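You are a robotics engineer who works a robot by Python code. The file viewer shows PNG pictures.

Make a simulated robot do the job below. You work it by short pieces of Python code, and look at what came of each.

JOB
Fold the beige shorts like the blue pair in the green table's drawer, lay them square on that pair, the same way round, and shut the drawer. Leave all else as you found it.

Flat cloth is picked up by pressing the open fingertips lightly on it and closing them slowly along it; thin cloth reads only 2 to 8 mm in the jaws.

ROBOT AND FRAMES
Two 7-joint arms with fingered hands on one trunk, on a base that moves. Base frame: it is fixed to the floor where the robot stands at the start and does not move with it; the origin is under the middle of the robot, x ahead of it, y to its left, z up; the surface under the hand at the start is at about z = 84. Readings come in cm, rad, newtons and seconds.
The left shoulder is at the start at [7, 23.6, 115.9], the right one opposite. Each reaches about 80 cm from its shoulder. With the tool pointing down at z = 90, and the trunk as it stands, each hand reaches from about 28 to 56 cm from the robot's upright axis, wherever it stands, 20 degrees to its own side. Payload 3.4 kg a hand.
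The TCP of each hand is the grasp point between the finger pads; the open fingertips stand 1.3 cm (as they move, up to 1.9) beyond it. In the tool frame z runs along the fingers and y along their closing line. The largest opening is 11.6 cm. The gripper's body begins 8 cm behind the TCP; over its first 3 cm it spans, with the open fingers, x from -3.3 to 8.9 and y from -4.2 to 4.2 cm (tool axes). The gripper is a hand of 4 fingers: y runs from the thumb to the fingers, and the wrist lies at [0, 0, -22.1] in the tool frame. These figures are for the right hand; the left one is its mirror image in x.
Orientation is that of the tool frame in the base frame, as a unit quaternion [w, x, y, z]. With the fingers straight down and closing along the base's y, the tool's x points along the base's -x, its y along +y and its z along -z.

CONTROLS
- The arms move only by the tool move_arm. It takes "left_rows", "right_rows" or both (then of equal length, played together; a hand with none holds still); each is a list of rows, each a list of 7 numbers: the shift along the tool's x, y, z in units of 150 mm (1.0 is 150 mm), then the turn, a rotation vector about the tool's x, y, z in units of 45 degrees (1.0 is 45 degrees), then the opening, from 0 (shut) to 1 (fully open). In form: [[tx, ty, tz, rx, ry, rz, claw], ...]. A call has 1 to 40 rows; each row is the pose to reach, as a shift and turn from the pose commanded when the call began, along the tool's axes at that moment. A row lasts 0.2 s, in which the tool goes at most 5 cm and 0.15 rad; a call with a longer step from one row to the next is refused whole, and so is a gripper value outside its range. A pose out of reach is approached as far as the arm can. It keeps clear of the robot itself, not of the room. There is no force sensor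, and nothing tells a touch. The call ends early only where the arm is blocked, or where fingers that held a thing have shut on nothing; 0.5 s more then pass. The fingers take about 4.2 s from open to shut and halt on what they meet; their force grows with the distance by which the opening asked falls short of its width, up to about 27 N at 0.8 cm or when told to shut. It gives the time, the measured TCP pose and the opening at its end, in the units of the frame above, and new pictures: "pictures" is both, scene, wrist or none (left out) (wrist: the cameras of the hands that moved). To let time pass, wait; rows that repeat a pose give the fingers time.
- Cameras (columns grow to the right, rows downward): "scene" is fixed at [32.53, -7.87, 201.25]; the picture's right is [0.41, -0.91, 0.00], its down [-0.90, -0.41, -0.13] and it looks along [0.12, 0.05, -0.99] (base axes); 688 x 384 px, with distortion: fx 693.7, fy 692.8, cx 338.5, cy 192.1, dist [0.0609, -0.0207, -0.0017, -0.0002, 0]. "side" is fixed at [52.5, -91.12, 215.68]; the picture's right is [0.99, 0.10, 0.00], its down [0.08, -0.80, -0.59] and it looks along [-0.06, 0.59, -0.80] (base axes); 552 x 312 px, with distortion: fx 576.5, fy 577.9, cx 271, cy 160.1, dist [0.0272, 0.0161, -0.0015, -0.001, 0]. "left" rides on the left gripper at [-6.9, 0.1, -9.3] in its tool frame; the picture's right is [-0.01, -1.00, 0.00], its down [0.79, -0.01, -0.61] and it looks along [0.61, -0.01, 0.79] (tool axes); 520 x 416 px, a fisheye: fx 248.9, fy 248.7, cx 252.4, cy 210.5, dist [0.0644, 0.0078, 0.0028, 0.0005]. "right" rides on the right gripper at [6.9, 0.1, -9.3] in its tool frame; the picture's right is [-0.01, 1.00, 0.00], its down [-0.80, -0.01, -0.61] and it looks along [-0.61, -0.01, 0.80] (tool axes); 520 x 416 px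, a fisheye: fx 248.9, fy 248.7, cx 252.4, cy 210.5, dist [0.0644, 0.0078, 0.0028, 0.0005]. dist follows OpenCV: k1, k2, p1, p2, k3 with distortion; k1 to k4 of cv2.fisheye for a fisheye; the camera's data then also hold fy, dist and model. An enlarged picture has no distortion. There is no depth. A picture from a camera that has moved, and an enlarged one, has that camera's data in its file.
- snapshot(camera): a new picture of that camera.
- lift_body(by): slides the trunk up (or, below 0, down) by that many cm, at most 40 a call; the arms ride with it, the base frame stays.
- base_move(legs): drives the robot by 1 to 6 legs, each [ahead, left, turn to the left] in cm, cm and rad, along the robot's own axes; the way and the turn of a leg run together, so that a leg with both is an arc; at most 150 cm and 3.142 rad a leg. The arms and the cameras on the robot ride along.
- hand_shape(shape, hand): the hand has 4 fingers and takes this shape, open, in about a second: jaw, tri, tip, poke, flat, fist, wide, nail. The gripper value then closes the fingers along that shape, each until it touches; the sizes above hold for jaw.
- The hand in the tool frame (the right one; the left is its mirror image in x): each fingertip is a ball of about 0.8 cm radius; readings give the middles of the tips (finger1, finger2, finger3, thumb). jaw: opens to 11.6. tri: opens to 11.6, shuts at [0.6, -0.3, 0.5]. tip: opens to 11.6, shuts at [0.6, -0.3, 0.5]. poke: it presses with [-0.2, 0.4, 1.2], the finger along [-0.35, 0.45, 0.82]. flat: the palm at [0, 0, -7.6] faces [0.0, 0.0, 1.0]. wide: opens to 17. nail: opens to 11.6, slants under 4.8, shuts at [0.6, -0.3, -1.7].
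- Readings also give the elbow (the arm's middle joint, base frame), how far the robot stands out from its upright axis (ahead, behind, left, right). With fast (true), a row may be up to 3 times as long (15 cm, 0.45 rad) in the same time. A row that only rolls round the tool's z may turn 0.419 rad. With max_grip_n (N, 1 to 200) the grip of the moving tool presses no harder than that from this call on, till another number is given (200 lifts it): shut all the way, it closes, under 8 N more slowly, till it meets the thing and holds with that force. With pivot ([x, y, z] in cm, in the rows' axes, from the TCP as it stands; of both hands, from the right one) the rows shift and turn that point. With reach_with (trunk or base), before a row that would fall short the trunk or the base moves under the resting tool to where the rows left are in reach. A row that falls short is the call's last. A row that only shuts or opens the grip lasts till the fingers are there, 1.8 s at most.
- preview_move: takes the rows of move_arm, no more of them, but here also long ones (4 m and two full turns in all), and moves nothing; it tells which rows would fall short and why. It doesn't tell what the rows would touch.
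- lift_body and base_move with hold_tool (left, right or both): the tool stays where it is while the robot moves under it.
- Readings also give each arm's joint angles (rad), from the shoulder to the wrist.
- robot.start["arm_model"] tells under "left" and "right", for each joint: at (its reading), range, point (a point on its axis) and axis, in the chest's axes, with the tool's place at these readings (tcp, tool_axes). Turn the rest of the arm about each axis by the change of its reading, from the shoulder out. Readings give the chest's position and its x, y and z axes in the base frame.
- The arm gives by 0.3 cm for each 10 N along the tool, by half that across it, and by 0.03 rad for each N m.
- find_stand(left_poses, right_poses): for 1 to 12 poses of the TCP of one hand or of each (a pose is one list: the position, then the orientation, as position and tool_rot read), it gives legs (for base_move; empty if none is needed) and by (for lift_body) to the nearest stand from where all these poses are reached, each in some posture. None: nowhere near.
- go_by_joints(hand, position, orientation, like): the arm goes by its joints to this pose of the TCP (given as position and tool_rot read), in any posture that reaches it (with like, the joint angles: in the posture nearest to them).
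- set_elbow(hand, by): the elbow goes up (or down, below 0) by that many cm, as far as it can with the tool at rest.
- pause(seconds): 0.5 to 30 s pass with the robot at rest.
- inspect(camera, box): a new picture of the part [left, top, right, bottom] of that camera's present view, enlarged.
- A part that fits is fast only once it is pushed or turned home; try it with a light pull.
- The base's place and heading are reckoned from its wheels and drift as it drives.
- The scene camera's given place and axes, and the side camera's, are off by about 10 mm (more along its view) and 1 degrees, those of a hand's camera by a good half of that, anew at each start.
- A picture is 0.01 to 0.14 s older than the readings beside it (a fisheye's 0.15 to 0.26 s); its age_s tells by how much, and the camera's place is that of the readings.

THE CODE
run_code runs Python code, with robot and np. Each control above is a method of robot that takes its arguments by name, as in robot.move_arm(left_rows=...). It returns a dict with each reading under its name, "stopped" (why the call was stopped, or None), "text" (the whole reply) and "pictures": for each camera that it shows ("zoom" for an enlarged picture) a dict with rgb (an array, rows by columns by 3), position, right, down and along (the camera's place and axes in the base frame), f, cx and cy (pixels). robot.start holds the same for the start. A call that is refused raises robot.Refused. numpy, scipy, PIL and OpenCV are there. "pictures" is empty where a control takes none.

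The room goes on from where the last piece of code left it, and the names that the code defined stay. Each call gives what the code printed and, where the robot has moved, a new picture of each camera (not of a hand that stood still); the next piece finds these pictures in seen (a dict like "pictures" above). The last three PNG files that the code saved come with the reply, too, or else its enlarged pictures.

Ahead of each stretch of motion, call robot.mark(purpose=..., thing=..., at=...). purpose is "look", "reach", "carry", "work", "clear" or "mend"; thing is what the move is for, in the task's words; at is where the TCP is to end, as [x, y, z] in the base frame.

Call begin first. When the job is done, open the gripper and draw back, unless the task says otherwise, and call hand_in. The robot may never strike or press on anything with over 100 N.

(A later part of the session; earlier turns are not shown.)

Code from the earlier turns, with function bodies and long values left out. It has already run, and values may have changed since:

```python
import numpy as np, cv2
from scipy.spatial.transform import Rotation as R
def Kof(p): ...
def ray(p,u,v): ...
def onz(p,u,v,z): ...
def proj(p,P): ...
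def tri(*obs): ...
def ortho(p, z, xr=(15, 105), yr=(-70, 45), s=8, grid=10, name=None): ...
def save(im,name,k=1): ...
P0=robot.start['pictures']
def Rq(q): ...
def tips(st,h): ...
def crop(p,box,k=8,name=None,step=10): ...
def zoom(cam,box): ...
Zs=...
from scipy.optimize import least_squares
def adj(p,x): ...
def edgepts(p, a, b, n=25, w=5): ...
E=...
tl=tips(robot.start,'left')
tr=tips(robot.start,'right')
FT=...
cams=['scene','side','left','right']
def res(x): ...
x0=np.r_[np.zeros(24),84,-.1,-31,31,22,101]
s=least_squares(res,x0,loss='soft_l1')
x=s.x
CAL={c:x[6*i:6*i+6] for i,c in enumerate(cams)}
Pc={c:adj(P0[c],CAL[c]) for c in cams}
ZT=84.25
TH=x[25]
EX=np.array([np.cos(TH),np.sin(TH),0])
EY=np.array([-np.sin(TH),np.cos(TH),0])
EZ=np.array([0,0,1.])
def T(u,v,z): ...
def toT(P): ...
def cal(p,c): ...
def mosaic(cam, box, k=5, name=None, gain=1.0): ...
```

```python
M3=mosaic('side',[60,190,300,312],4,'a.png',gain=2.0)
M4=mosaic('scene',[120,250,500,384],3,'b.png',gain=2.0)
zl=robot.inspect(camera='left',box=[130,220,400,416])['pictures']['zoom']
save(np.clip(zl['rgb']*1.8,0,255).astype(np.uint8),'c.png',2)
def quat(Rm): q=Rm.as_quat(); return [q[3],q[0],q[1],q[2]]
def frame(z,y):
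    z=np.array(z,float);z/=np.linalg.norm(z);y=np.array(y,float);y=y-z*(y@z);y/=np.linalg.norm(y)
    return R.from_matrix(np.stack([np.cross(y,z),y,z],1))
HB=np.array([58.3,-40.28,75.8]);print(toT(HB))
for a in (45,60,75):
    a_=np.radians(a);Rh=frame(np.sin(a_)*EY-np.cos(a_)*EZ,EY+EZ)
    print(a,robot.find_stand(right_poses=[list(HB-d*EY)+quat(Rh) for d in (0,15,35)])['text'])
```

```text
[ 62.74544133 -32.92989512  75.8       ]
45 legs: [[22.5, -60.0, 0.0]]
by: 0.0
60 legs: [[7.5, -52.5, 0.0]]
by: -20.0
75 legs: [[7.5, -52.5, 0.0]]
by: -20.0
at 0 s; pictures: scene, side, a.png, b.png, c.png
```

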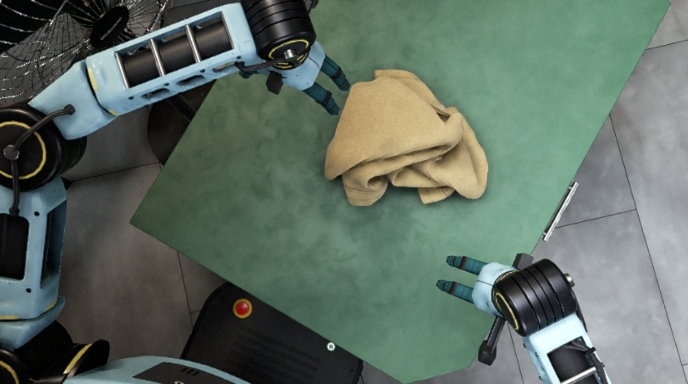

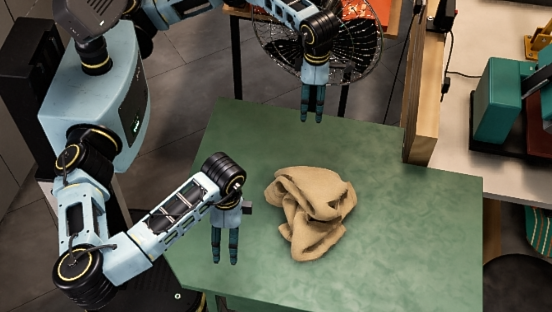

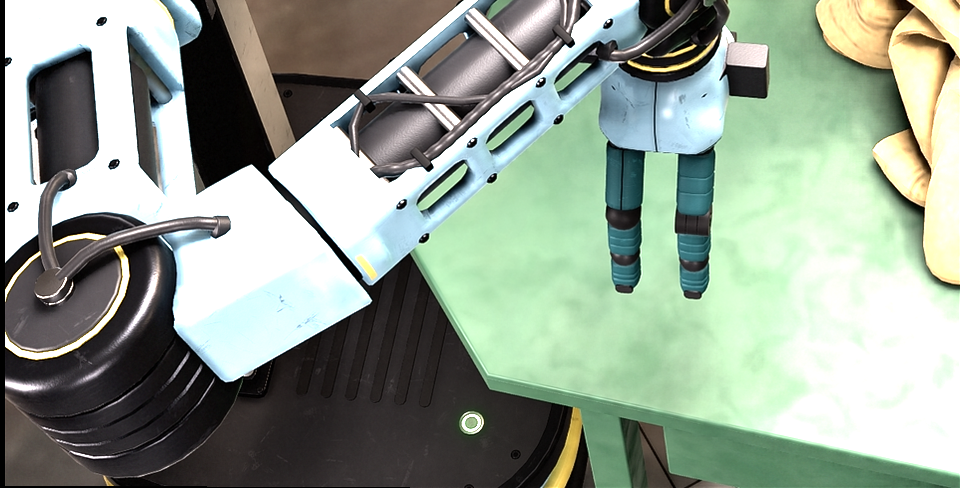

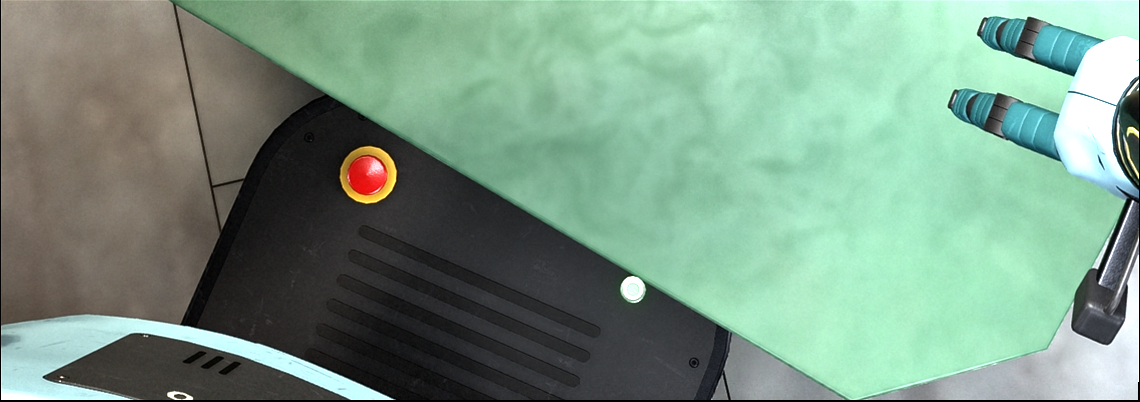

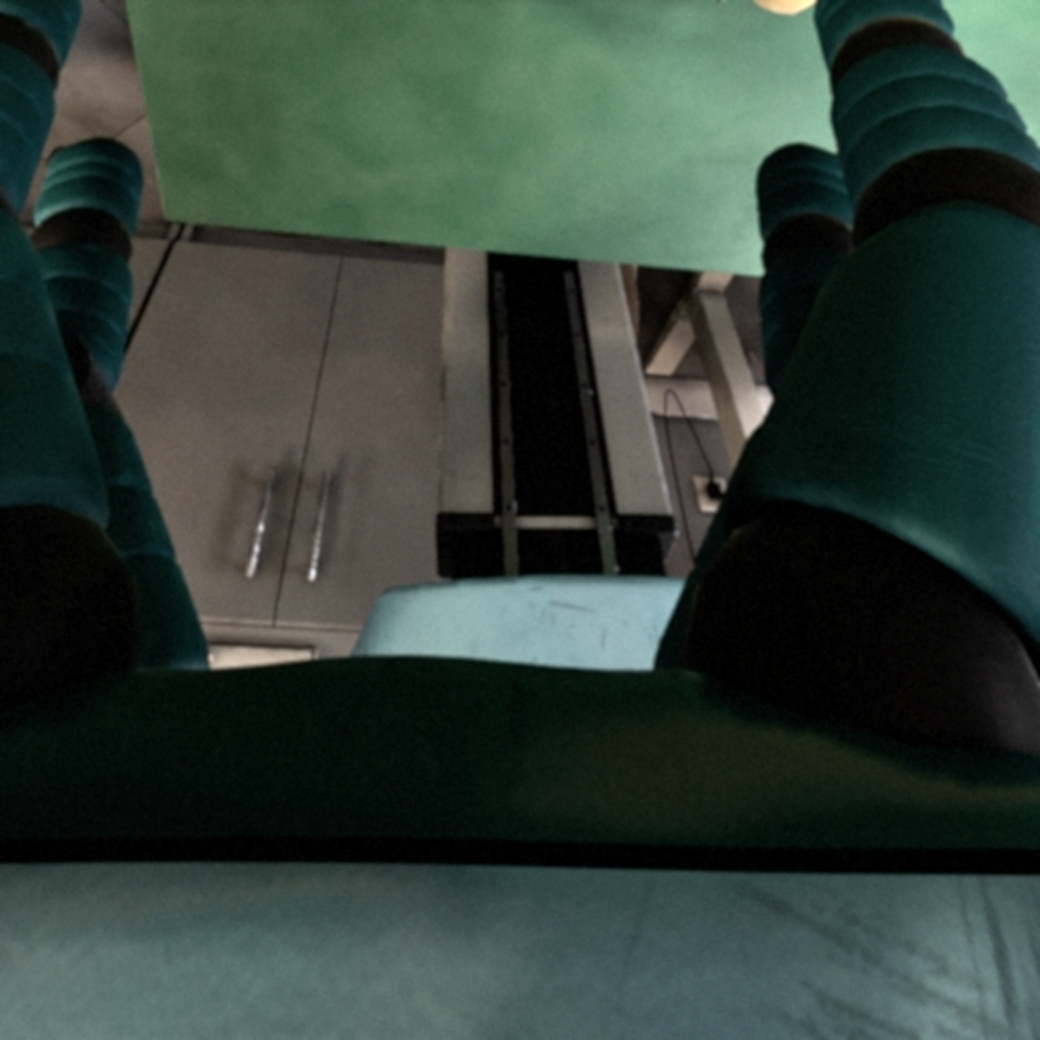

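```python
L,e=tri((M3,471,422),(M4,632,289));print('led',L,e)
S,e=tri((M3,515,455),(M4,694,362));print('screw',S,e)
print('front edge',onz(M3,560,410,S[2]),onz(M3,582,412,S[2]-12),onz(M4,728,335,S[2]),onz(M4,330,97,S[2]),onz(M4,190,320,S[2]))
def onplane(p,u,v,n,d):
    o,dr=ray(p,u,v);return o+dr*(d-o@n)/(dr@n)
for vv in (-29.5,-28,-26):
    print(vv,'leg',toT(onplane(M3,583,412,EY,vv)).round(1),toT(onplane(M3,622,420,EY,vv)).round(1),'drawer',toT(onplane(M3,663,428,EY,vv)).round(1),toT(onplane(M3,669,473,EY,vv)).round(1))
print('chamfer',toT(onz(M4,850,399,ZT)),toT(onz(M4,1048,348,ZT)))
AM=robot.start['arm_model']
def fk(h,q,full=False):
    m=AM[h];Rm=np.eye(3);t=np.zeros(3);pts=[];axs=[]
    for i in range(7):
        a=np.array(m['axis'][i]);a=a/np.linalg.norm(a);p=np.array(m['point'][i])
        pts.append(Rm@p+t);axs.append(Rm@a)
        Ri=R.from_rotvec(a*(q[i]-m['at'][i])).as_matrix()
        t=t+Rm@(p-Ri@p);Rm=Rm@Ri
    P=Rm@np.array(m['tcp'])+t;O=Rm@np.array(m['tool_axes']).T
    return (P,O,np.array(pts),np.array(axs)) if full else (P,O)
def ik(h,P,O,q0,iters=60):
    rg=np.array(AM[h]['range']);q=np.array(q0,float)
    for it in range(iters):
        p,o,pts,ax=fk(h,q,True);e=np.r_[P-p,20*R.from_matrix(O@o.T).as_rotvec()]
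        if np.linalg.norm(e)<.02: break
        J=np.vstack([np.cross(ax,p-pts).T,20*ax.T])
        act=np.ones(7)
        for _ in range(2):
            Ja=J*act;dq=Ja.T@np.linalg.solve(Ja@Ja.T+2*np.eye(6),e)
            act=act*~(((q<=rg[:,0]+.05)&(dq<0))|((q>=rg[:,1]-.05)&(dq>0)))
        dq*=min(1,.3/np.abs(dq).max());q=np.clip(q+dq,rg[:,0]+.05,rg[:,1]-.05)
    return q,np.linalg.norm(e)
for h in AM:
    p,o,pts,ax=fk(h,AM[h]['at'],True);print(np.linalg.norm(pts[3]-pts[1]),np.linalg.norm(pts[5]-pts[3]))
    q=np.array(AM[h]['at']);q[3]=.1;p,o,pts,ax=fk(h,q,True);print(np.linalg.norm(pts[5]-pts[1]))
```

```text
led [ 14.03 -12.89  26.9 ] [0.1, 0.1]
screw [ 15.65 -18.87  34.57] [3.99, 3.99]
front edge [ 22.68384192 -14.30108694  34.57      ] [22.66600746 -9.22948663 22.57      ] [ 14.65295242 -21.06804139  34.57      ] [19.13724846 15.66452966 34.57      ] [-1.28611247 18.60208887 34.57      ]
-29.5 leg [ 35.5 -29.5  80.3] [ 38.1 -29.5  80.3] drawer [ 40.7 -29.5  80.4] [ 40.7 -29.5  73.3]
-28 leg [ 34.8 -28.   76.5] [ 37.4 -28.   76.6] drawer [ 40.1 -28.   76.7] [ 40.1 -28.   69.3]
-26 leg [ 33.8 -26.   71.5] [ 36.4 -26.   71.6] drawer [ 39.2 -26.   71.7] [ 39.2 -26.   64.1]
chamfer [ 22.1493783  -22.28977182  84.25      ] [ 30.16108436 -30.44745697  84.25      ]
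27.502081739388384 30.487659798679204
57.919797250034065
27.49794537779141 30.481328711196298
57.90881451364792
at 0 s; pictures: none, as the robot has not moved
```

```python
a=ortho(Pc['right'],0,xr=(-80,200),yr=(-220,40),s=3,grid=20)
b=ortho(Pc['left'],0,xr=(-200,80),yr=(-180,80),s=3,grid=20)
save(np.hstack([a,b]),'a.png')
save(np.clip(crop(P0['left'],[300,190,520,416],4,step=20)*1.5,0,255).astype(np.uint8),'b.png')
```

```text
at 0 s; pictures: a.png, b.png
```

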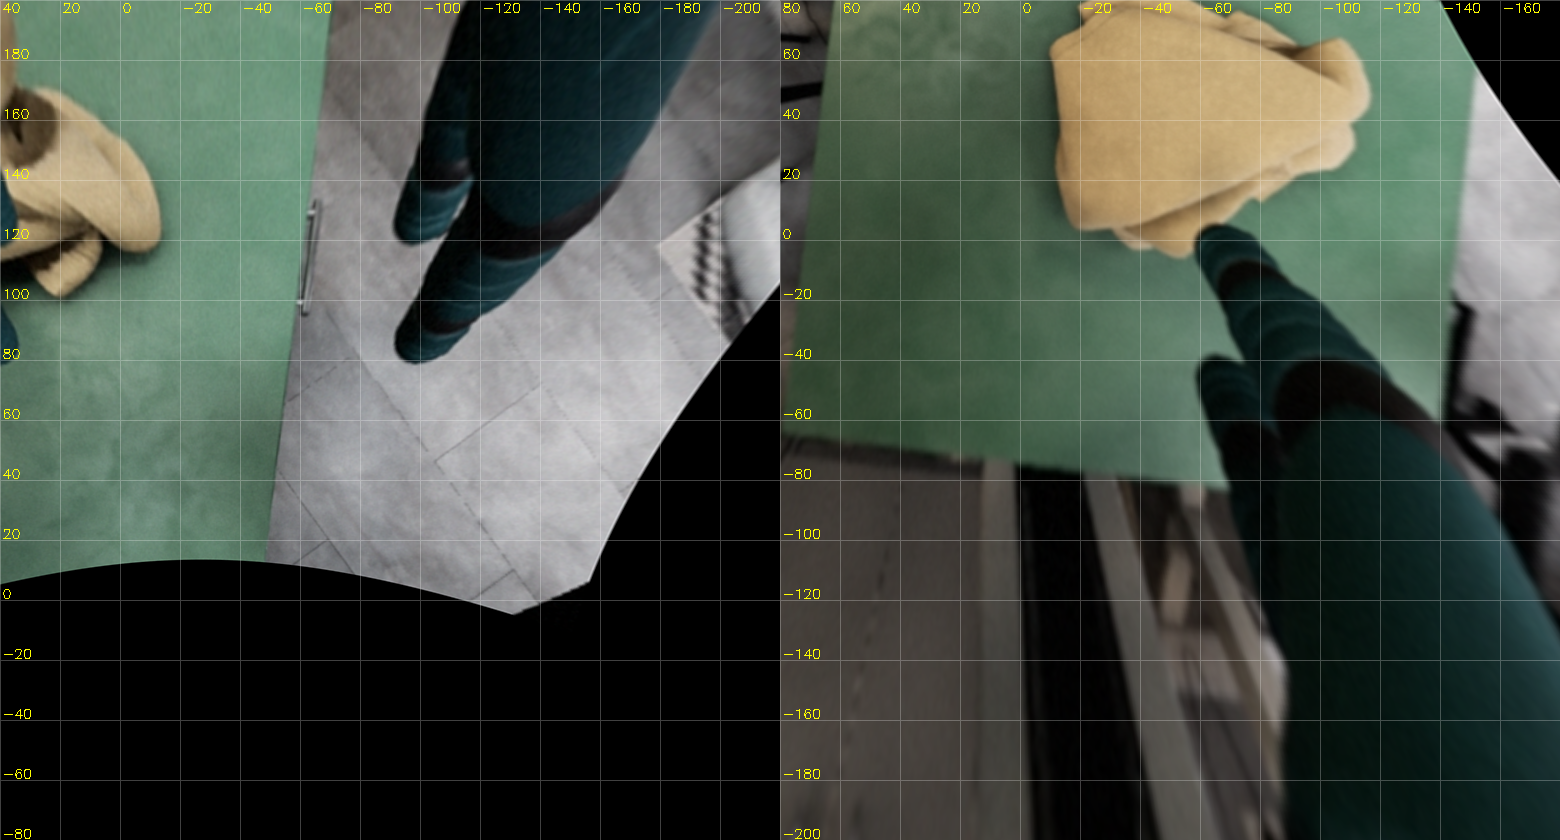

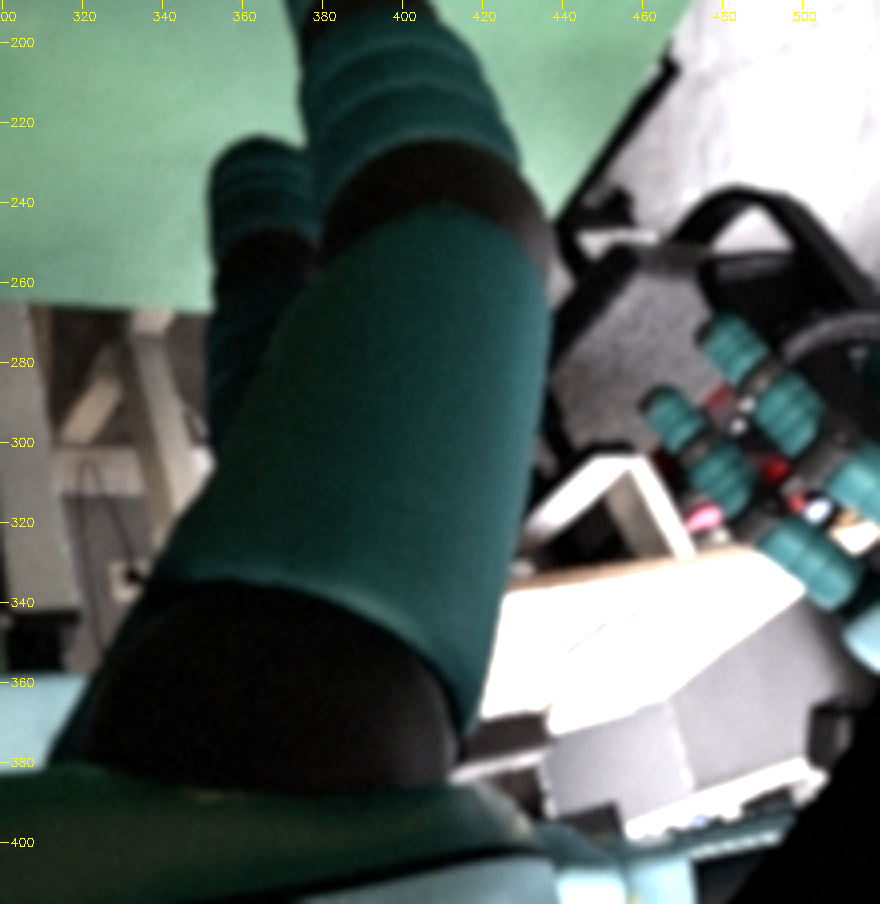

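```python
for uv in [(455,304),(467,206),(485,237),(443,250)]: print(uv,onz(Pc['left'],*uv,0).round(0))
for uv in [(490,327),(426,337),(500,338)]: print(uv,onz(Pc['left'],*uv,75).round(0))
def chest_for(u,v,hd,dz):
    c=T(u,v,115.87+dz);return c+R.from_euler('z',hd).apply([.4,0,0]),R.from_euler('z',hd).as_matrix()
def track(h,chest,poses,q0):
    c,Rc=chest;q=np.array(q0);out=[]
    for P,Rm in poses:
        q,e=ik(h,Rc.T@(P-c),Rc.T@Rm.as_matrix(),q);p,o,pts,ax=fk(h,q,True)
        out.append((q.copy(),e,Rc@pts[3]+c,np.linalg.norm(pts[5]-pts[1])))
    return out
from scipy.spatial.transform import Slerp
def lin(P0_,R0,P1,R1,n):
    s=Slerp([0,1],R.concatenate([R0,R1]));return [(np.array(P0_)+(np.array(P1)-P0_)*t,s(t)) for t in np.linspace(0,1,n+1)[1:]]
for (u,v,dz,a) in [(7,-40,-10,50),(7,-45,-10,50),(7,-45,-12,60),(8,-48,-8,50),(7,-45,0,45)]:
    ch=chest_for(u,v,TH,dz);a_=np.radians(a);Rh=frame(np.sin(a_)*EY-np.cos(a_)*EZ,EY+EZ)
    p,o=fk('right',AM['right']['at']);Ps=ch[1]@p+ch[0];Rs=R.from_matrix(ch[1]@o)
    poses=lin(Ps,Rs,HB-8*Rh.as_matrix()[:,2],Rh,10)+[(HB-d*EY,Rh) for d in (0,10,20,30,38)]
    o=track('right',ch,poses,AM['right']['at']);print(u,v,dz,a)
    for q,e,el,d in o[-5:]: print('   ',q.round(2),round(e,2),toT(el).round(0),round(d,1))
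```

```text
(455, 304) [-166. -234.    0.]
(467, 206) [ -23. -148.    0.]
(485, 237) [ -55. -194.    0.]
(443, 250) [ -68. -150.    0.]
(490, 327) [ -62. -141.   75.]
(426, 337) [-53. -83.  75.]
(500, 338) [ -93. -185.   75.]
7 -40 -10 50
    [ 1.29  0.29 -1.64  1.04  2.26 -0.81 -1.24] 0.0 [ 40. -68.  98.] 53.0
    [ 1.27  0.55 -1.61  1.17  2.3  -0.9  -1.35] 0.0 [ 38. -75.  99.] 51.3
    [ 1.25  0.73 -1.56  1.15  2.36 -1.06 -1.52] 0.0 [ 35. -80.  99.] 51.6
    [ 1.23  0.82 -1.53  0.97  2.41 -1.26 -1.71] 0.0 [ 34. -82.  99.] 53.7
    [ 1.23  0.77 -1.51  0.62  2.44 -1.5  -1.9 ] 0.0 [ 35. -81.  99.] 56.7
7 -45 -10 50
    [ 1.27  0.12 -1.62  0.9   2.21 -0.81 -1.2 ] 0.0 [ 40. -69.  98.] 54.5
    [ 1.26  0.43 -1.59  1.12  2.24 -0.86 -1.27] 0.0 [ 39. -77.  98.] 51.9
    [ 1.24  0.65 -1.55  1.18  2.29 -0.99 -1.42] 0.0 [ 36. -83.  98.] 51.2
    [ 1.21  0.79 -1.5   1.08  2.36 -1.16 -1.6 ] 0.0 [ 34. -86.  99.] 52.4
    [ 1.21  0.82 -1.48  0.87  2.39 -1.35 -1.76] 0.0 [ 34. -87.  99.] 54.7
7 -45 -12 60
    [ 1.22  0.18 -1.55  0.94  2.38 -0.78 -1.37] 0.0 [ 40. -71.  95.] 54.1
    [ 1.2   0.47 -1.52  1.12  2.41 -0.87 -1.45] 0.0 [ 38. -78.  95.] 51.9
    [ 1.17  0.67 -1.47  1.14  2.46 -1.03 -1.57] 0.0 [ 36. -83.  95.] 51.7
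    [ 1.16  0.78 -1.43  1.01  2.51 -1.24 -1.71] 0.0 [ 34. -86.  96.] 53.3
    [ 1.17  0.78 -1.41  0.74  2.53 -1.47 -1.85] 0.01 [ 34. -86.  96.] 55.9
8 -48 -8 50
    [ 1.22  0.02 -1.6   0.81  2.18 -0.78 -1.2 ] 0.01 [ 41. -69.  99.] 55.3
    [ 1.22  0.36 -1.59  1.1   2.19 -0.81 -1.25] 0.0 [ 40. -78.  99.] 52.2
    [ 1.19  0.6  -1.54  1.2   2.24 -0.92 -1.38] 0.0 [ 38. -85.  99.] 50.9
    [ 1.16  0.77 -1.49  1.15  2.31 -1.08 -1.56] 0.0 [ 35. -88. 100.] 51.6
    [ 1.15  0.83 -1.45  0.99  2.36 -1.24 -1.72] 0.0 [ 34. -90. 100.] 53.5
7 -45 0 45
    [ 1.1  -0.22 -1.55  0.25  2.21 -0.92 -1.52] 0.02 [ 37. -60. 104.] 58.0
    [ 1.1   0.24 -1.58  0.81  2.18 -0.87 -1.43] 0.02 [ 38. -72. 104.] 55.3
    [ 1.09  0.48 -1.53  0.9   2.22 -0.96 -1.56] 0.01 [ 37. -78. 104.] 54.5
    [ 1.07  0.6  -1.48  0.8   2.28 -1.12 -1.75] 0.01 [ 35. -82. 105.] 55.4
    [ 1.07  0.58 -1.45  0.49  2.32 -1.33 -1.95] 0.01 [ 36. -81. 105.] 57.4
at 0 s; pictures: none, as the robot has not moved
```

```python
ST=robot.start;CMD={};GRIP={'left':1.,'right':1.}
def pose(h): return np.array(ST[h+'_position'],float),Rq(ST[h+'_tool_rot'])
def sync(hs=('left','right')):
    for h in hs: CMD[h]=pose(h)
def upd(r):
    global ST
    ST=r
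    if r.get('stopped'): print('STOPPED:',r['stopped'])
    return r
def show():
    for h in('left','right'):
        P,Rm=pose(h);print(h,'T',toT(P).round(2),'cmd-err',toT(P-CMD[h][0]).round(2),'rot-err',round((Rm*CMD[h][1].inv()).magnitude(),3),'w',ST[h+'_gripper_width'],'q',np.round(ST[h+'_joint angles'],2).tolist(),'elb',toT(ST[h+'_elbow']).round(0))
    b=ST['robot x, y, heading'];print('base',toT([b[0],b[1],0])[:2].round(1),round(b[2]-TH,3),'chest z',ST['chest position'][2],'t',ST['clock'])
def leg_to(u,v,hd):
    b=ST['robot x, y, heading'];d=R.from_euler('z',-b[2]).apply(T(u,v,0)-[b[0],b[1],0])[:2];t=hd-b[2]
    V=np.eye(2) if abs(t)<1e-4 else np.array([[np.sin(t),-(1-np.cos(t))],[1-np.cos(t),np.sin(t)]])/t
    return [float(a) for a in np.r_[np.linalg.solve(V,d),t]]
sync()
lg=leg_to(7,-43,TH);print(lg)
robot.mark(purpose='reach',thing="the green table's drawer",at=[float(a) for a in HB])
upd(robot.base_move(legs=[lg]));print(ST['text'])
if not ST['stopped']:
    upd(robot.lift_body(by=-10))
sync();show()
```

```text
[4.56838242237083, -43.14317586268748, -0.1162947981002177]
clock: 3.3
left_position: [57.0, -41.15, 108.55]
left_tool_rot: [-0.002, 0.058, 0.998, 0.001]
left_gripper_width: 11.59
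left_shape: jaw
left_fingertips: [[-1.89, 6.55, 0.49], [1.86, 6.63, 0.44], [1.94, -6.58, 0.54], [-1.86, -6.55, 0.47]]
left_joint angles: [1.977, 0.304, -1.737, 1.154, -1.201, 1.693, -0.733]
left_elbow: [37.2, -18.1, 126.1]
right_position: [36.71, -75.93, 103.02]
right_tool_rot: [-0.001, 0.055, 0.998, 0.0]
right_gripper_width: 11.59
right_shape: jaw
right_fingertips: [[1.88, 6.56, 0.52], [-1.97, 6.63, 0.48], [-1.84, -6.67, 0.5], [1.91, -6.61, 0.56]]
right_joint angles: [2.089, 1.295, -1.808, 2.155, 1.829, -1.714, -0.712]
right_elbow: [12.6, -94.0, 120.3]
trunk travel left (down, up): [-66.5, 27.5]
robot x, y, heading: [2.34, -43.51, -0.113]
stands out: [64.0, 26.0, 36.0, 56.0]
chest position: [2.46, -43.57, 115.87]
chest axes: [[0.9936, -0.1132, -0.0028], [0.1132, 0.9936, 0.0016], [0.0026, -0.0019, 1.0]]
left T [ 61.58 -33.87  98.64] cmd-err [0. 0. 0.] rot-err 0.0 w 11.59 q [1.97, 0.3, -1.73, 1.15, -1.21, 1.7, -0.73] elb [ 39. -13. 116.]
right T [ 45.59 -70.83  93.1 ] cmd-err [0. 0. 0.] rot-err 0.0 w 11.59 q [2.09, 1.3, -1.8, 2.16, 1.83, -1.72, -0.71] elb [ 24. -92. 110.]
base [  7.6 -42.9] 0.008 chest z 105.82 t 5.0
at 5 s; pictures: scene, right, left, side
```

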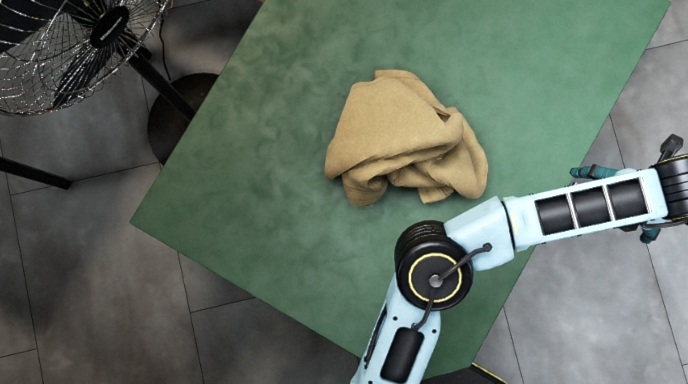

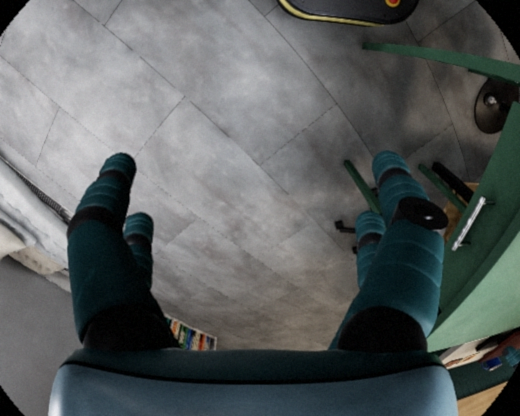

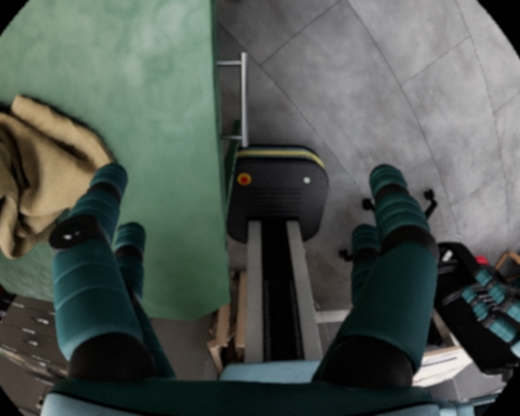

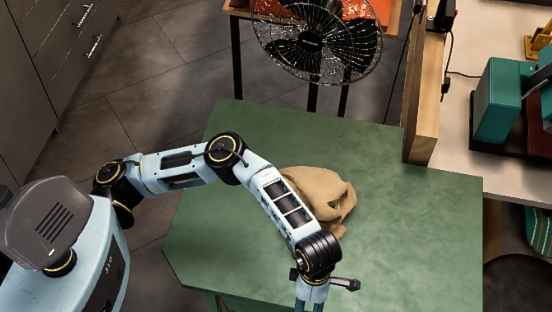

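```python
P1=dict(seen)
save(np.hstack([crop(P1['left'],[200,40,270,160],6),crop(P1['right'],[430,160,500,280],6)]),'a.png')
print(proj(P1['left'],[[52.26,-39.62,75.48],[64.38,-40.93,75.9]]),proj(P1['right'],[[52.26,-39.62,75.48],[64.38,-40.93,75.9]]))
print(toT(tri((P1['left'],245,146),(P1['right'],484,198))[0]),toT(tri((P1['left'],244,53),(P1['right'],454,249))[0]))
e=edgepts(P1['left'],(212,20),(228,290));print(toT([onz(P1['left'],u,v,ZT) for u,v in e])[::3].round(1))
e=edgepts(P1['left'],(20,291),(45,297),n=4);print(toT([onz(P1['left'],u,v,ZT) for u,v in e]).round(1))
e=edgepts(P1['left'],(150,316),(195,320),n=4);print(toT([onz(P1['left'],u,v,ZT) for u,v in e]).round(1))
```

```text
[[246.16999849 133.90768943]
 [245.2207122   39.49558756]] [[478.99938229 198.81840441]
 [450.11006241 252.05664429]]
[ 55.5981417  -33.05562493  76.55      ] [ 67.4193557  -32.84372965  76.36      ]
[[ 70.5 -30.3  84.2]
 [ 67.5 -30.4  84.2]
 [ 64.5 -30.5  84.2]
 [ 61.2 -30.5  84.2]
 [ 57.5 -30.5  84.2]
 [ 53.3 -30.3  84.2]
 [ 48.4 -30.5  84.2]
 [ 42.1 -30.4  84.2]
 [ 33.7 -30.4  84.2]]
[[23.3 23.9 84.2]
 [23.1 17.8 84.2]
 [22.8 15.2 84.2]]
[[ 22.3 -13.1  84.2]
 [ 22.2 -16.4  84.2]
 [ 22.2 -19.6  84.2]
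 [ 22.5 -22.8  84.2]]
at 5 s; pictures: a.png
```

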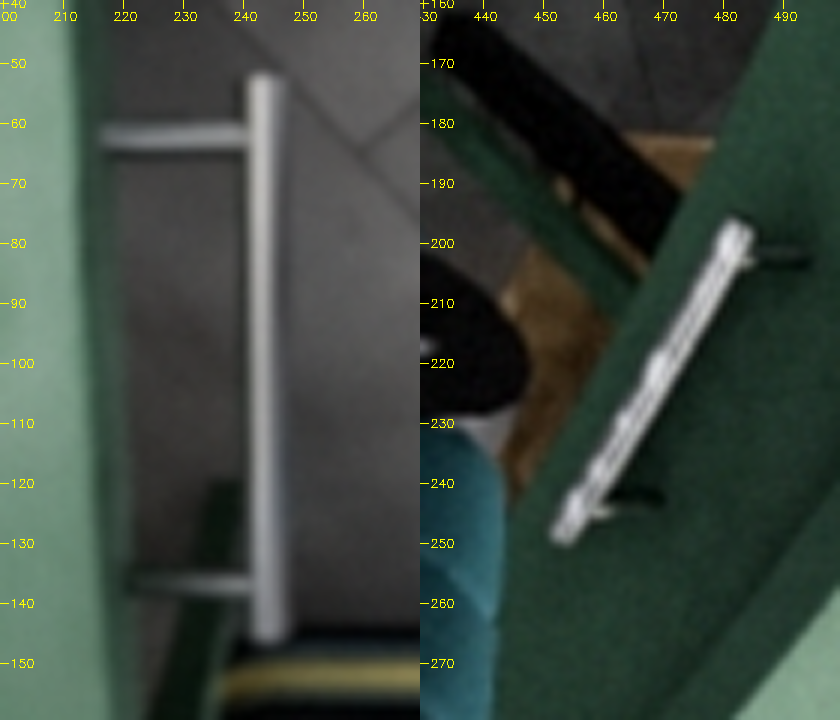

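```python
from scipy.interpolate import PchipInterpolator
def plan(W,v=4.0,w=.13,nmin=2,ease=True):
    # W: {hand:[(P,R,grip),...]} -> {hand:[(P,R,grip) per row]}
    W={h:[(CMD[h][0],CMD[h][1],GRIP[h])]+list(ws) for h,ws in W.items()}
    n=len(next(iter(W.values())))
    seg=[max(max(np.linalg.norm(np.array(ws[i+1][0])-ws[i][0])/v,(ws[i+1][1]*ws[i][1].inv()).magnitude()/w,abs(ws[i+1][2]-ws[i][2])*21*.8,.05) for ws in W.values()) for i in range(n-1)]
    s=np.r_[0,np.cumsum(seg)];S=np.linspace(0,s[-1],400);D={}
    for h,ws in W.items():
        D[h]=(PchipInterpolator(s,np.array([a[0] for a in ws],float)),Slerp(s,R.concatenate([a[1] for a in ws])),[a[2] for a in ws])
    c=np.full(399,1e-6)
    for h,(pp,sl,g) in D.items():
        Rr=sl(S);c=np.maximum(c,np.maximum(np.linalg.norm(np.diff(pp(S),axis=0),axis=1)/v,(Rr[1:]*Rr[:-1].inv()).magnitude()/w))
        c=np.maximum(c,np.abs(np.diff(np.interp(S,s,g)))*21*.8)
    C=np.r_[0,np.cumsum(c)]
    N=max(nmin,int(np.ceil(C[-1]+(1.4 if ease else 0))))
    wt=np.ones(N)
    if ease and N>=4: wt[0]=wt[-1]=.45;wt[1]=wt[-2]=.85
    elif ease and N==3: wt[0]=wt[-1]=.6
    tt=np.clip(np.interp(np.cumsum(wt)/wt.sum()*C[-1],C,S),0,s[-1])
    return {h:[(pp(t),sl(t),float(np.interp(t,s,g))) for t in tt] for h,(pp,sl,g) in D.items()}
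def torows(h,ps):
    P,Rm=CMD[h];Ri=Rm.inv()
    return [[float(a) for a in np.r_[Ri.apply(p-P)/15,(Ri*r).as_rotvec()/(np.pi/4),np.clip(g,0,1)]] for p,r,g in ps]
def preview(PL):
    print(robot.preview_move(**{h+'_rows':torows(h,ps[:40]) for h,ps in PL.items()})['text'])
def run(PL,**kw):
    N=len(next(iter(PL.values())))
    k=int(np.ceil(N/40));sz=int(np.ceil(N/k))
    for i in range(0,N,sz):
        upd(robot.move_arm(**{h+'_rows':torows(h,ps[i:i+sz]) for h,ps in PL.items()},**kw))
        for h,ps in PL.items():
            p,r,g=ps[i:i+sz][-1];CMD[h]=(np.array(p),r);GRIP[h]=g
        if ST['stopped']:
            print(ST['text']);sync(list(PL));return False
    return True
def go(W,v=4.0,w=.13,nmin=2,ease=True,**kw): return run(plan(W,v,w,nmin,ease),**kw)
def grip(G,n=1,**kw): return run({h:[(CMD[h][0],CMD[h][1],g)]*n for h,g in G.items()},**kw)
def mark(purpose,thing,at): robot.mark(purpose=purpose,thing=thing,at=[round(float(a),1) for a in at])
a_=np.radians(55);RH=frame(np.sin(a_)*EY-np.cos(a_)*EZ,EY+EZ);ZH=RH.as_matrix()[:,2]
HB=T(61.5,-32.95,76.45)
PL=plan({'right':[(T(56,-52,85),Slerp([0,1],R.concatenate([CMD['right'][1],RH]))(.7),.58),(HB-6*ZH,RH,.38)]})
print(len(PL['right']));preview(PL)
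```

```text
13
every row is in reach
right fingertips at the last pose, as now bent (base frame): [[55.0, -40.6, 84.9], [58.8, -41.0, 84.9], [57.9, -48.6, 74.1], [54.1, -48.1, 74.1]]
at 5 s; pictures: scene, side
```

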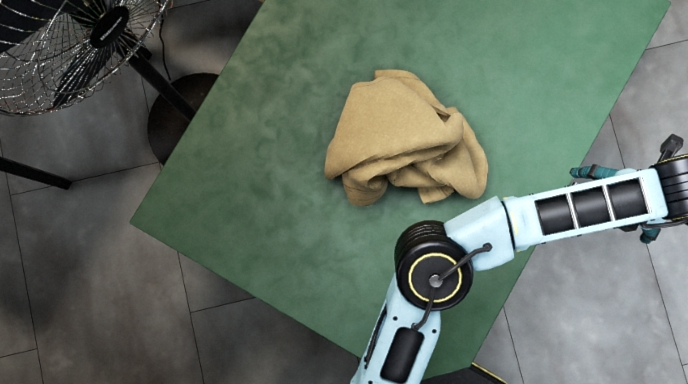

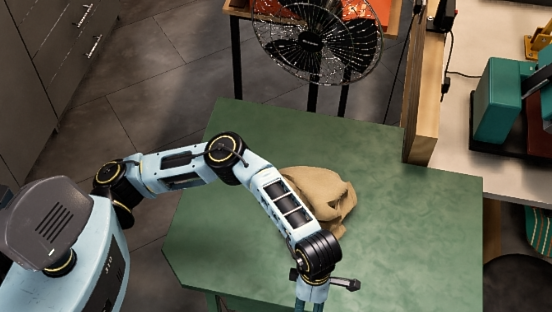

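```python
mark('reach',"the drawer's handle",HB)
run(PL,pictures='wrist');show()
pr=ST['pictures']['right'];im=pr['rgb'].copy()
for u,v in proj(pr,[HB-6*EX,HB,HB+6*EX]): cv2.circle(im,(int(u+.5),int(v+.5)),2,(255,0,0),-1)
save(im,'a.png',2)
```

```text
left T [ 61.55 -33.81  98.52] cmd-err [-0.03  0.06 -0.12] rot-err 0.0 w 11.59 q [1.97, 0.31, -1.72, 1.16, -1.21, 1.7, -0.73] elb [ 39. -13. 116.]
right T [ 61.4  -37.85  79.79] cmd-err [-0.1   0.02 -0.1 ] rot-err 0.003 w 4.35 q [1.33, 0.48, -1.62, 1.3, 2.31, -0.76, -1.21] elb [ 39. -76. 100.]
base [  7.6 -42.9] 0.008 chest z 105.89 t 9.0
at 9 s; pictures: scene, right, side, a.png
```

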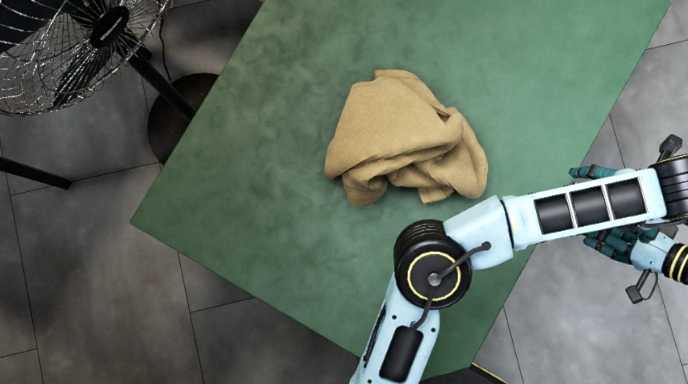

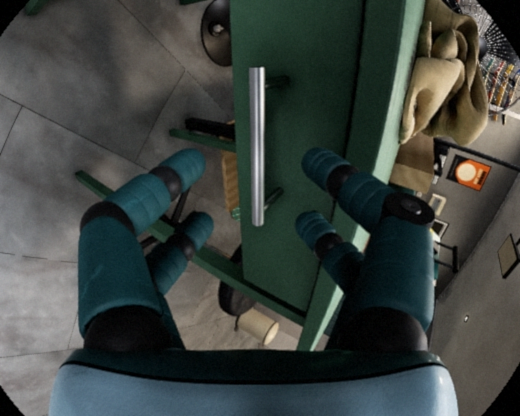

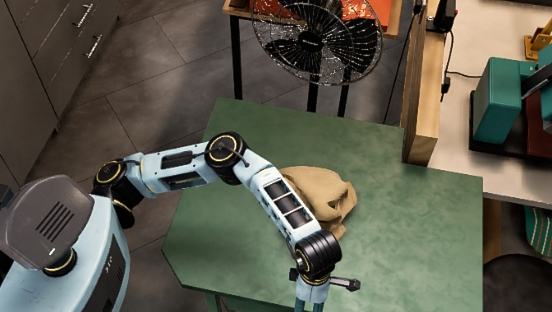

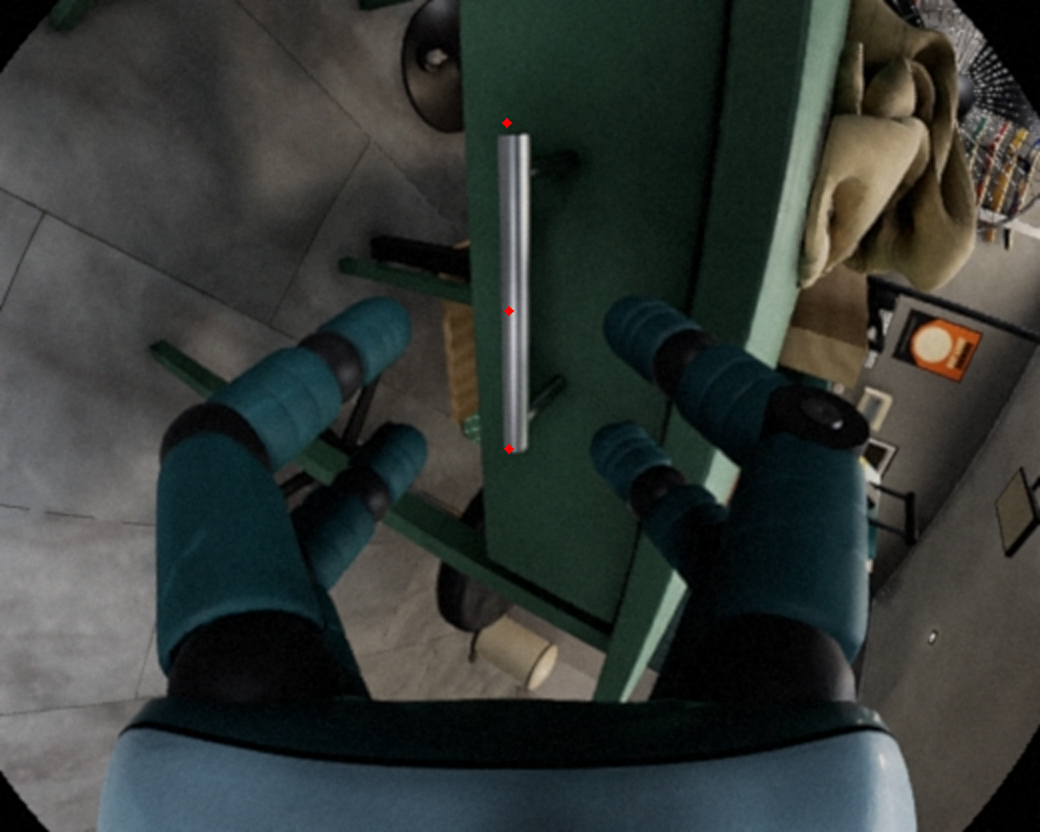

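```python
YH=RH.as_matrix()[:,1]
G0=HB+0.7*ZH+0.15*YH+0.15*EX
go({'right':[(G0,RH,.24)]},v=2.0)
grip({'right':0.});show();print(ST['right_fingertips'])
mark('work',"the drawer",G0-20*EY)
ok=go({'right':[(G0-3*EY,RH,0.)]},v=1.0);show()
if ok and np.linalg.norm(pose('right')[0]-CMD['right'][0])<.7:
    go({'right':[(G0-20*EY,RH,0.)]},v=2.0);show()
pl=robot.snapshot(camera='left')['pictures']['left'];save(pl['rgb'],'a.png',2)
```

```text
left T [ 61.6  -33.69  98.51] cmd-err [ 0.02  0.17 -0.13] rot-err 0.002 w 11.59 q [1.97, 0.31, -1.72, 1.16, -1.21, 1.7, -0.73] elb [ 39. -13. 116.]
right T [ 61.49 -32.05  75.85] cmd-err [-0.16  0.25 -0.32] rot-err 0.006 w 0.0 q [1.24, 0.28, -1.61, 1.1, 2.27, -0.72, -1.24] elb [ 40. -71.  97.]
base [  7.6 -42.9] 0.008 chest z 105.88 t 12.7
[[1.93, 0.33, 0.29], [-1.93, 0.34, 0.23], [-1.92, -0.26, 0.3], [1.9, -0.34, 0.27]]
left T [ 61.59 -33.73  98.5 ] cmd-err [ 0.01  0.14 -0.14] rot-err 0.0 w 11.59 q [1.97, 0.31, -1.72, 1.16, -1.21, 1.7, -0.73] elb [ 39. -13. 116.]
right T [ 61.5  -35.03  75.83] cmd-err [-0.15  0.26 -0.34] rot-err 0.003 w 0.0 q [1.25, 0.36, -1.62, 1.16, 2.3, -0.73, -1.28] elb [ 40. -73.  97.]
base [  7.6 -42.9] 0.008 chest z 105.88 t 14.2
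left T [ 61.63 -33.82  98.49] cmd-err [ 0.04  0.05 -0.15] rot-err 0.0 w 11.59 q [1.97, 0.31, -1.72, 1.16, -1.21, 1.7, -0.73] elb [ 39. -13. 116.]
right T [ 61.57 -52.08  75.85] cmd-err [-0.08  0.21 -0.32] rot-err 0.003 w 0.0 q [1.2, 0.76, -1.54, 1.27, 2.4, -0.96, -1.51] elb [ 35. -83.  98.]
base [  7.6 -42.9] 0.008 chest z 105.81 t 16.6
at 17 s; pictures: scene, right, side, a.png
```

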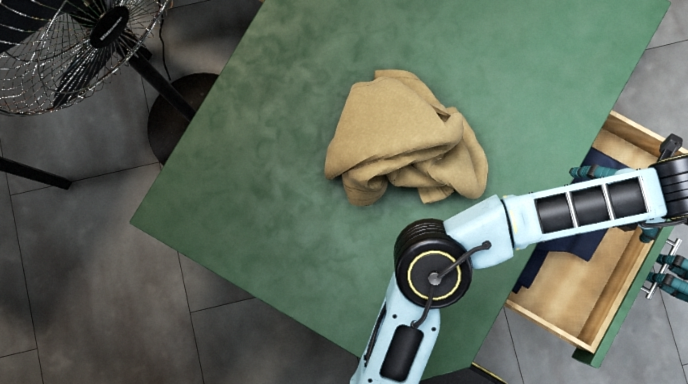

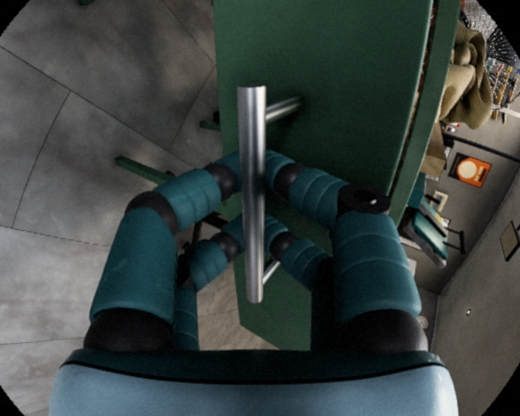

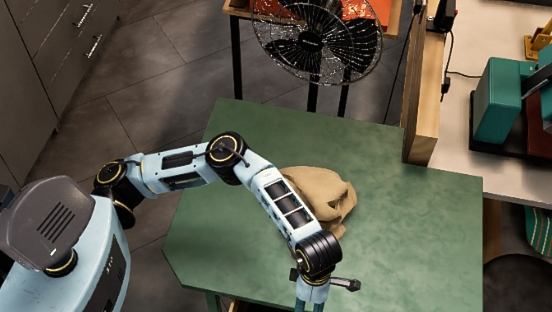

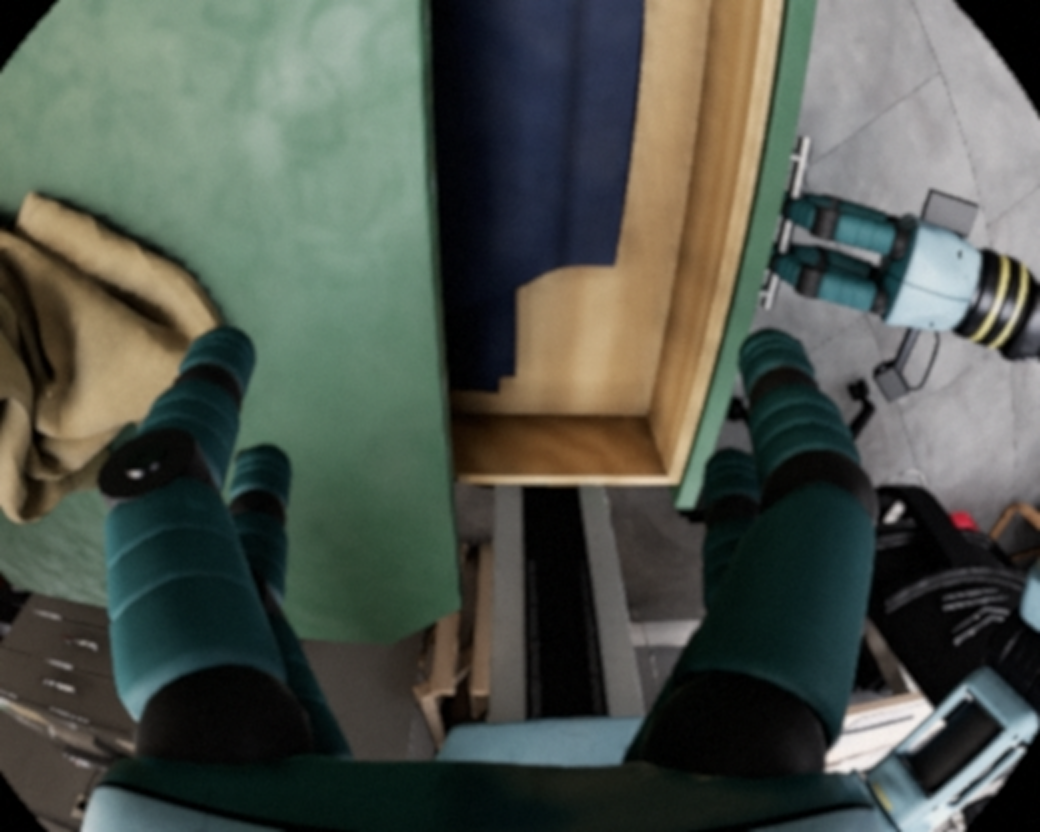

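```python
mark('work',"the drawer",G0-30*EY)
go({'right':[(G0-30*EY,RH,0.)]},v=1.3);show()
pl=robot.snapshot(camera='left')['pictures']['left'];save(pl['rgb'],'a.png',2)
```

```text
left T [ 61.63 -33.86  98.49] cmd-err [ 0.05  0.01 -0.15] rot-err 0.0 w 11.59 q [1.97, 0.31, -1.72, 1.16, -1.21, 1.7, -0.73] elb [ 39. -13. 116.]
right T [ 61.62 -62.13  75.84] cmd-err [-0.03  0.16 -0.33] rot-err 0.005 w 0.0 q [1.17, 0.88, -1.49, 1.14, 2.46, -1.17, -1.68] elb [ 33. -85.  98.]
base [  7.6 -42.9] 0.008 chest z 105.92 t 19.1
at 19 s; pictures: scene, right, side, a.png
```

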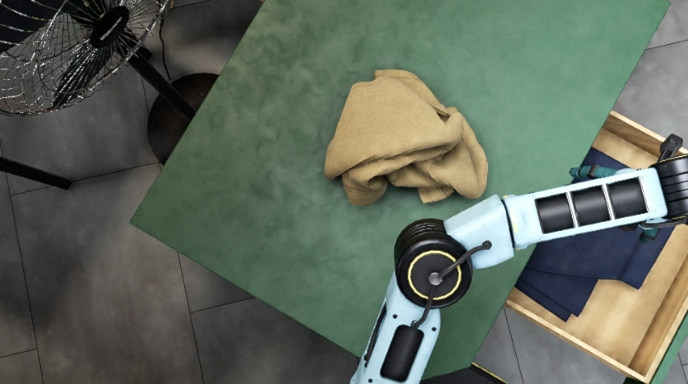

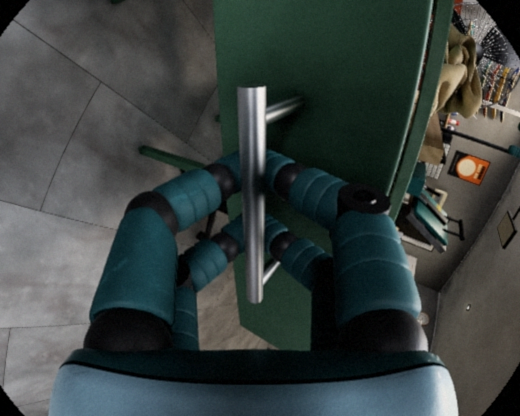

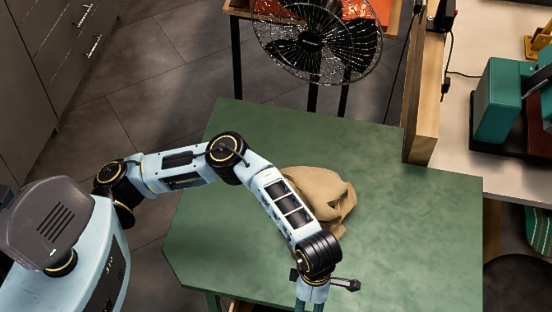

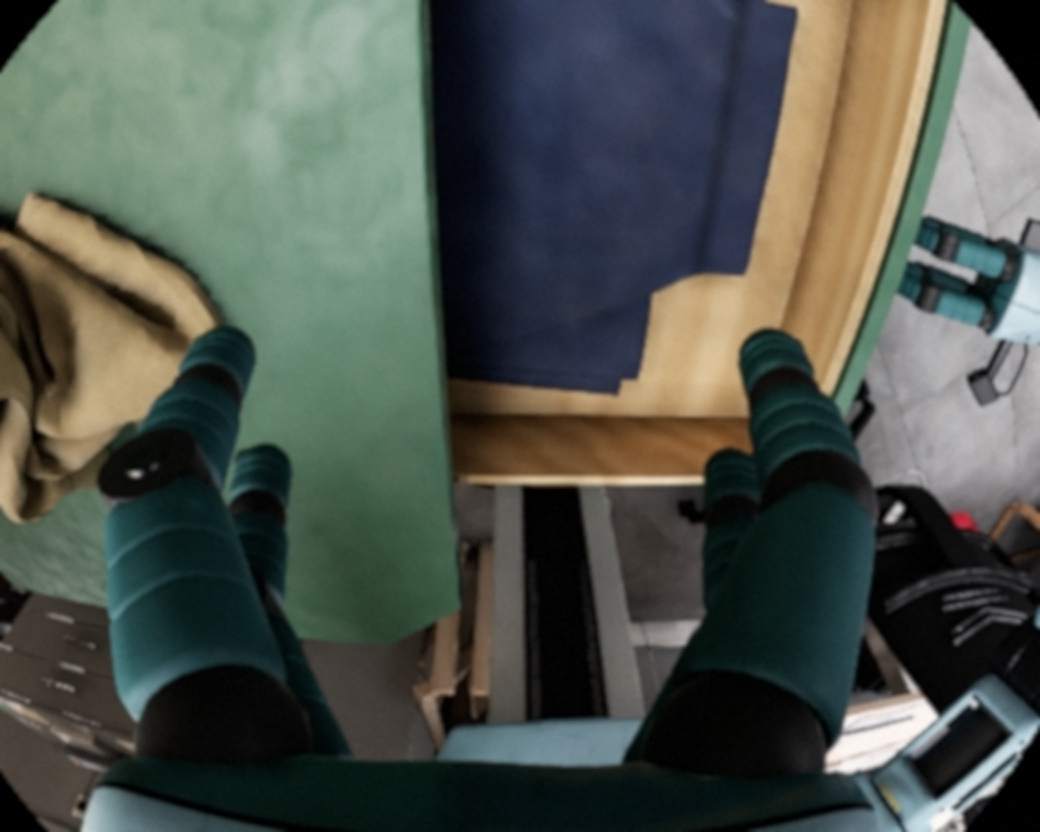

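```python
mark('work',"the drawer",G0-36*EY)
for d in (32,34,36):
    ok=go({'right':[(G0-d*EY,RH,0.)]},v=.8,ease=False)
    er=toT(pose('right')[0]-CMD['right'][0]);print(d,er.round(2),ST['right_gripper_width'])
    if not ok or er[1]>.45 or ST['right_gripper_width']>.15: break
show()
pl=robot.snapshot(camera='left')['pictures']['left'];save(np.clip(255*(pl['rgb']/255)**.6,0,255).astype(np.uint8),'a.png',2)
```

```text
32 [-0.02  0.15 -0.34] 0.0
34 [-0.01  0.17 -0.34] 0.0
36 [ 0.    1.52 -0.41] 0.0
left T [ 61.62 -33.38  98.45] cmd-err [ 0.04  0.49 -0.19] rot-err 0.004 w 11.59 q [1.97, 0.31, -1.72, 1.16, -1.21, 1.7, -0.73] elb [ 39. -13. 116.]
right T [ 61.65 -66.77  75.76] cmd-err [ 0.    1.52 -0.41] rot-err 0.006 w 0.0 q [1.14, 0.9, -1.44, 1.01, 2.46, -1.3, -1.78] elb [ 32. -86.  98.]
base [  7.6 -42.9] 0.01 chest z 105.92 t 22.2
at 22 s; pictures: scene, right, left, side, a.png
```

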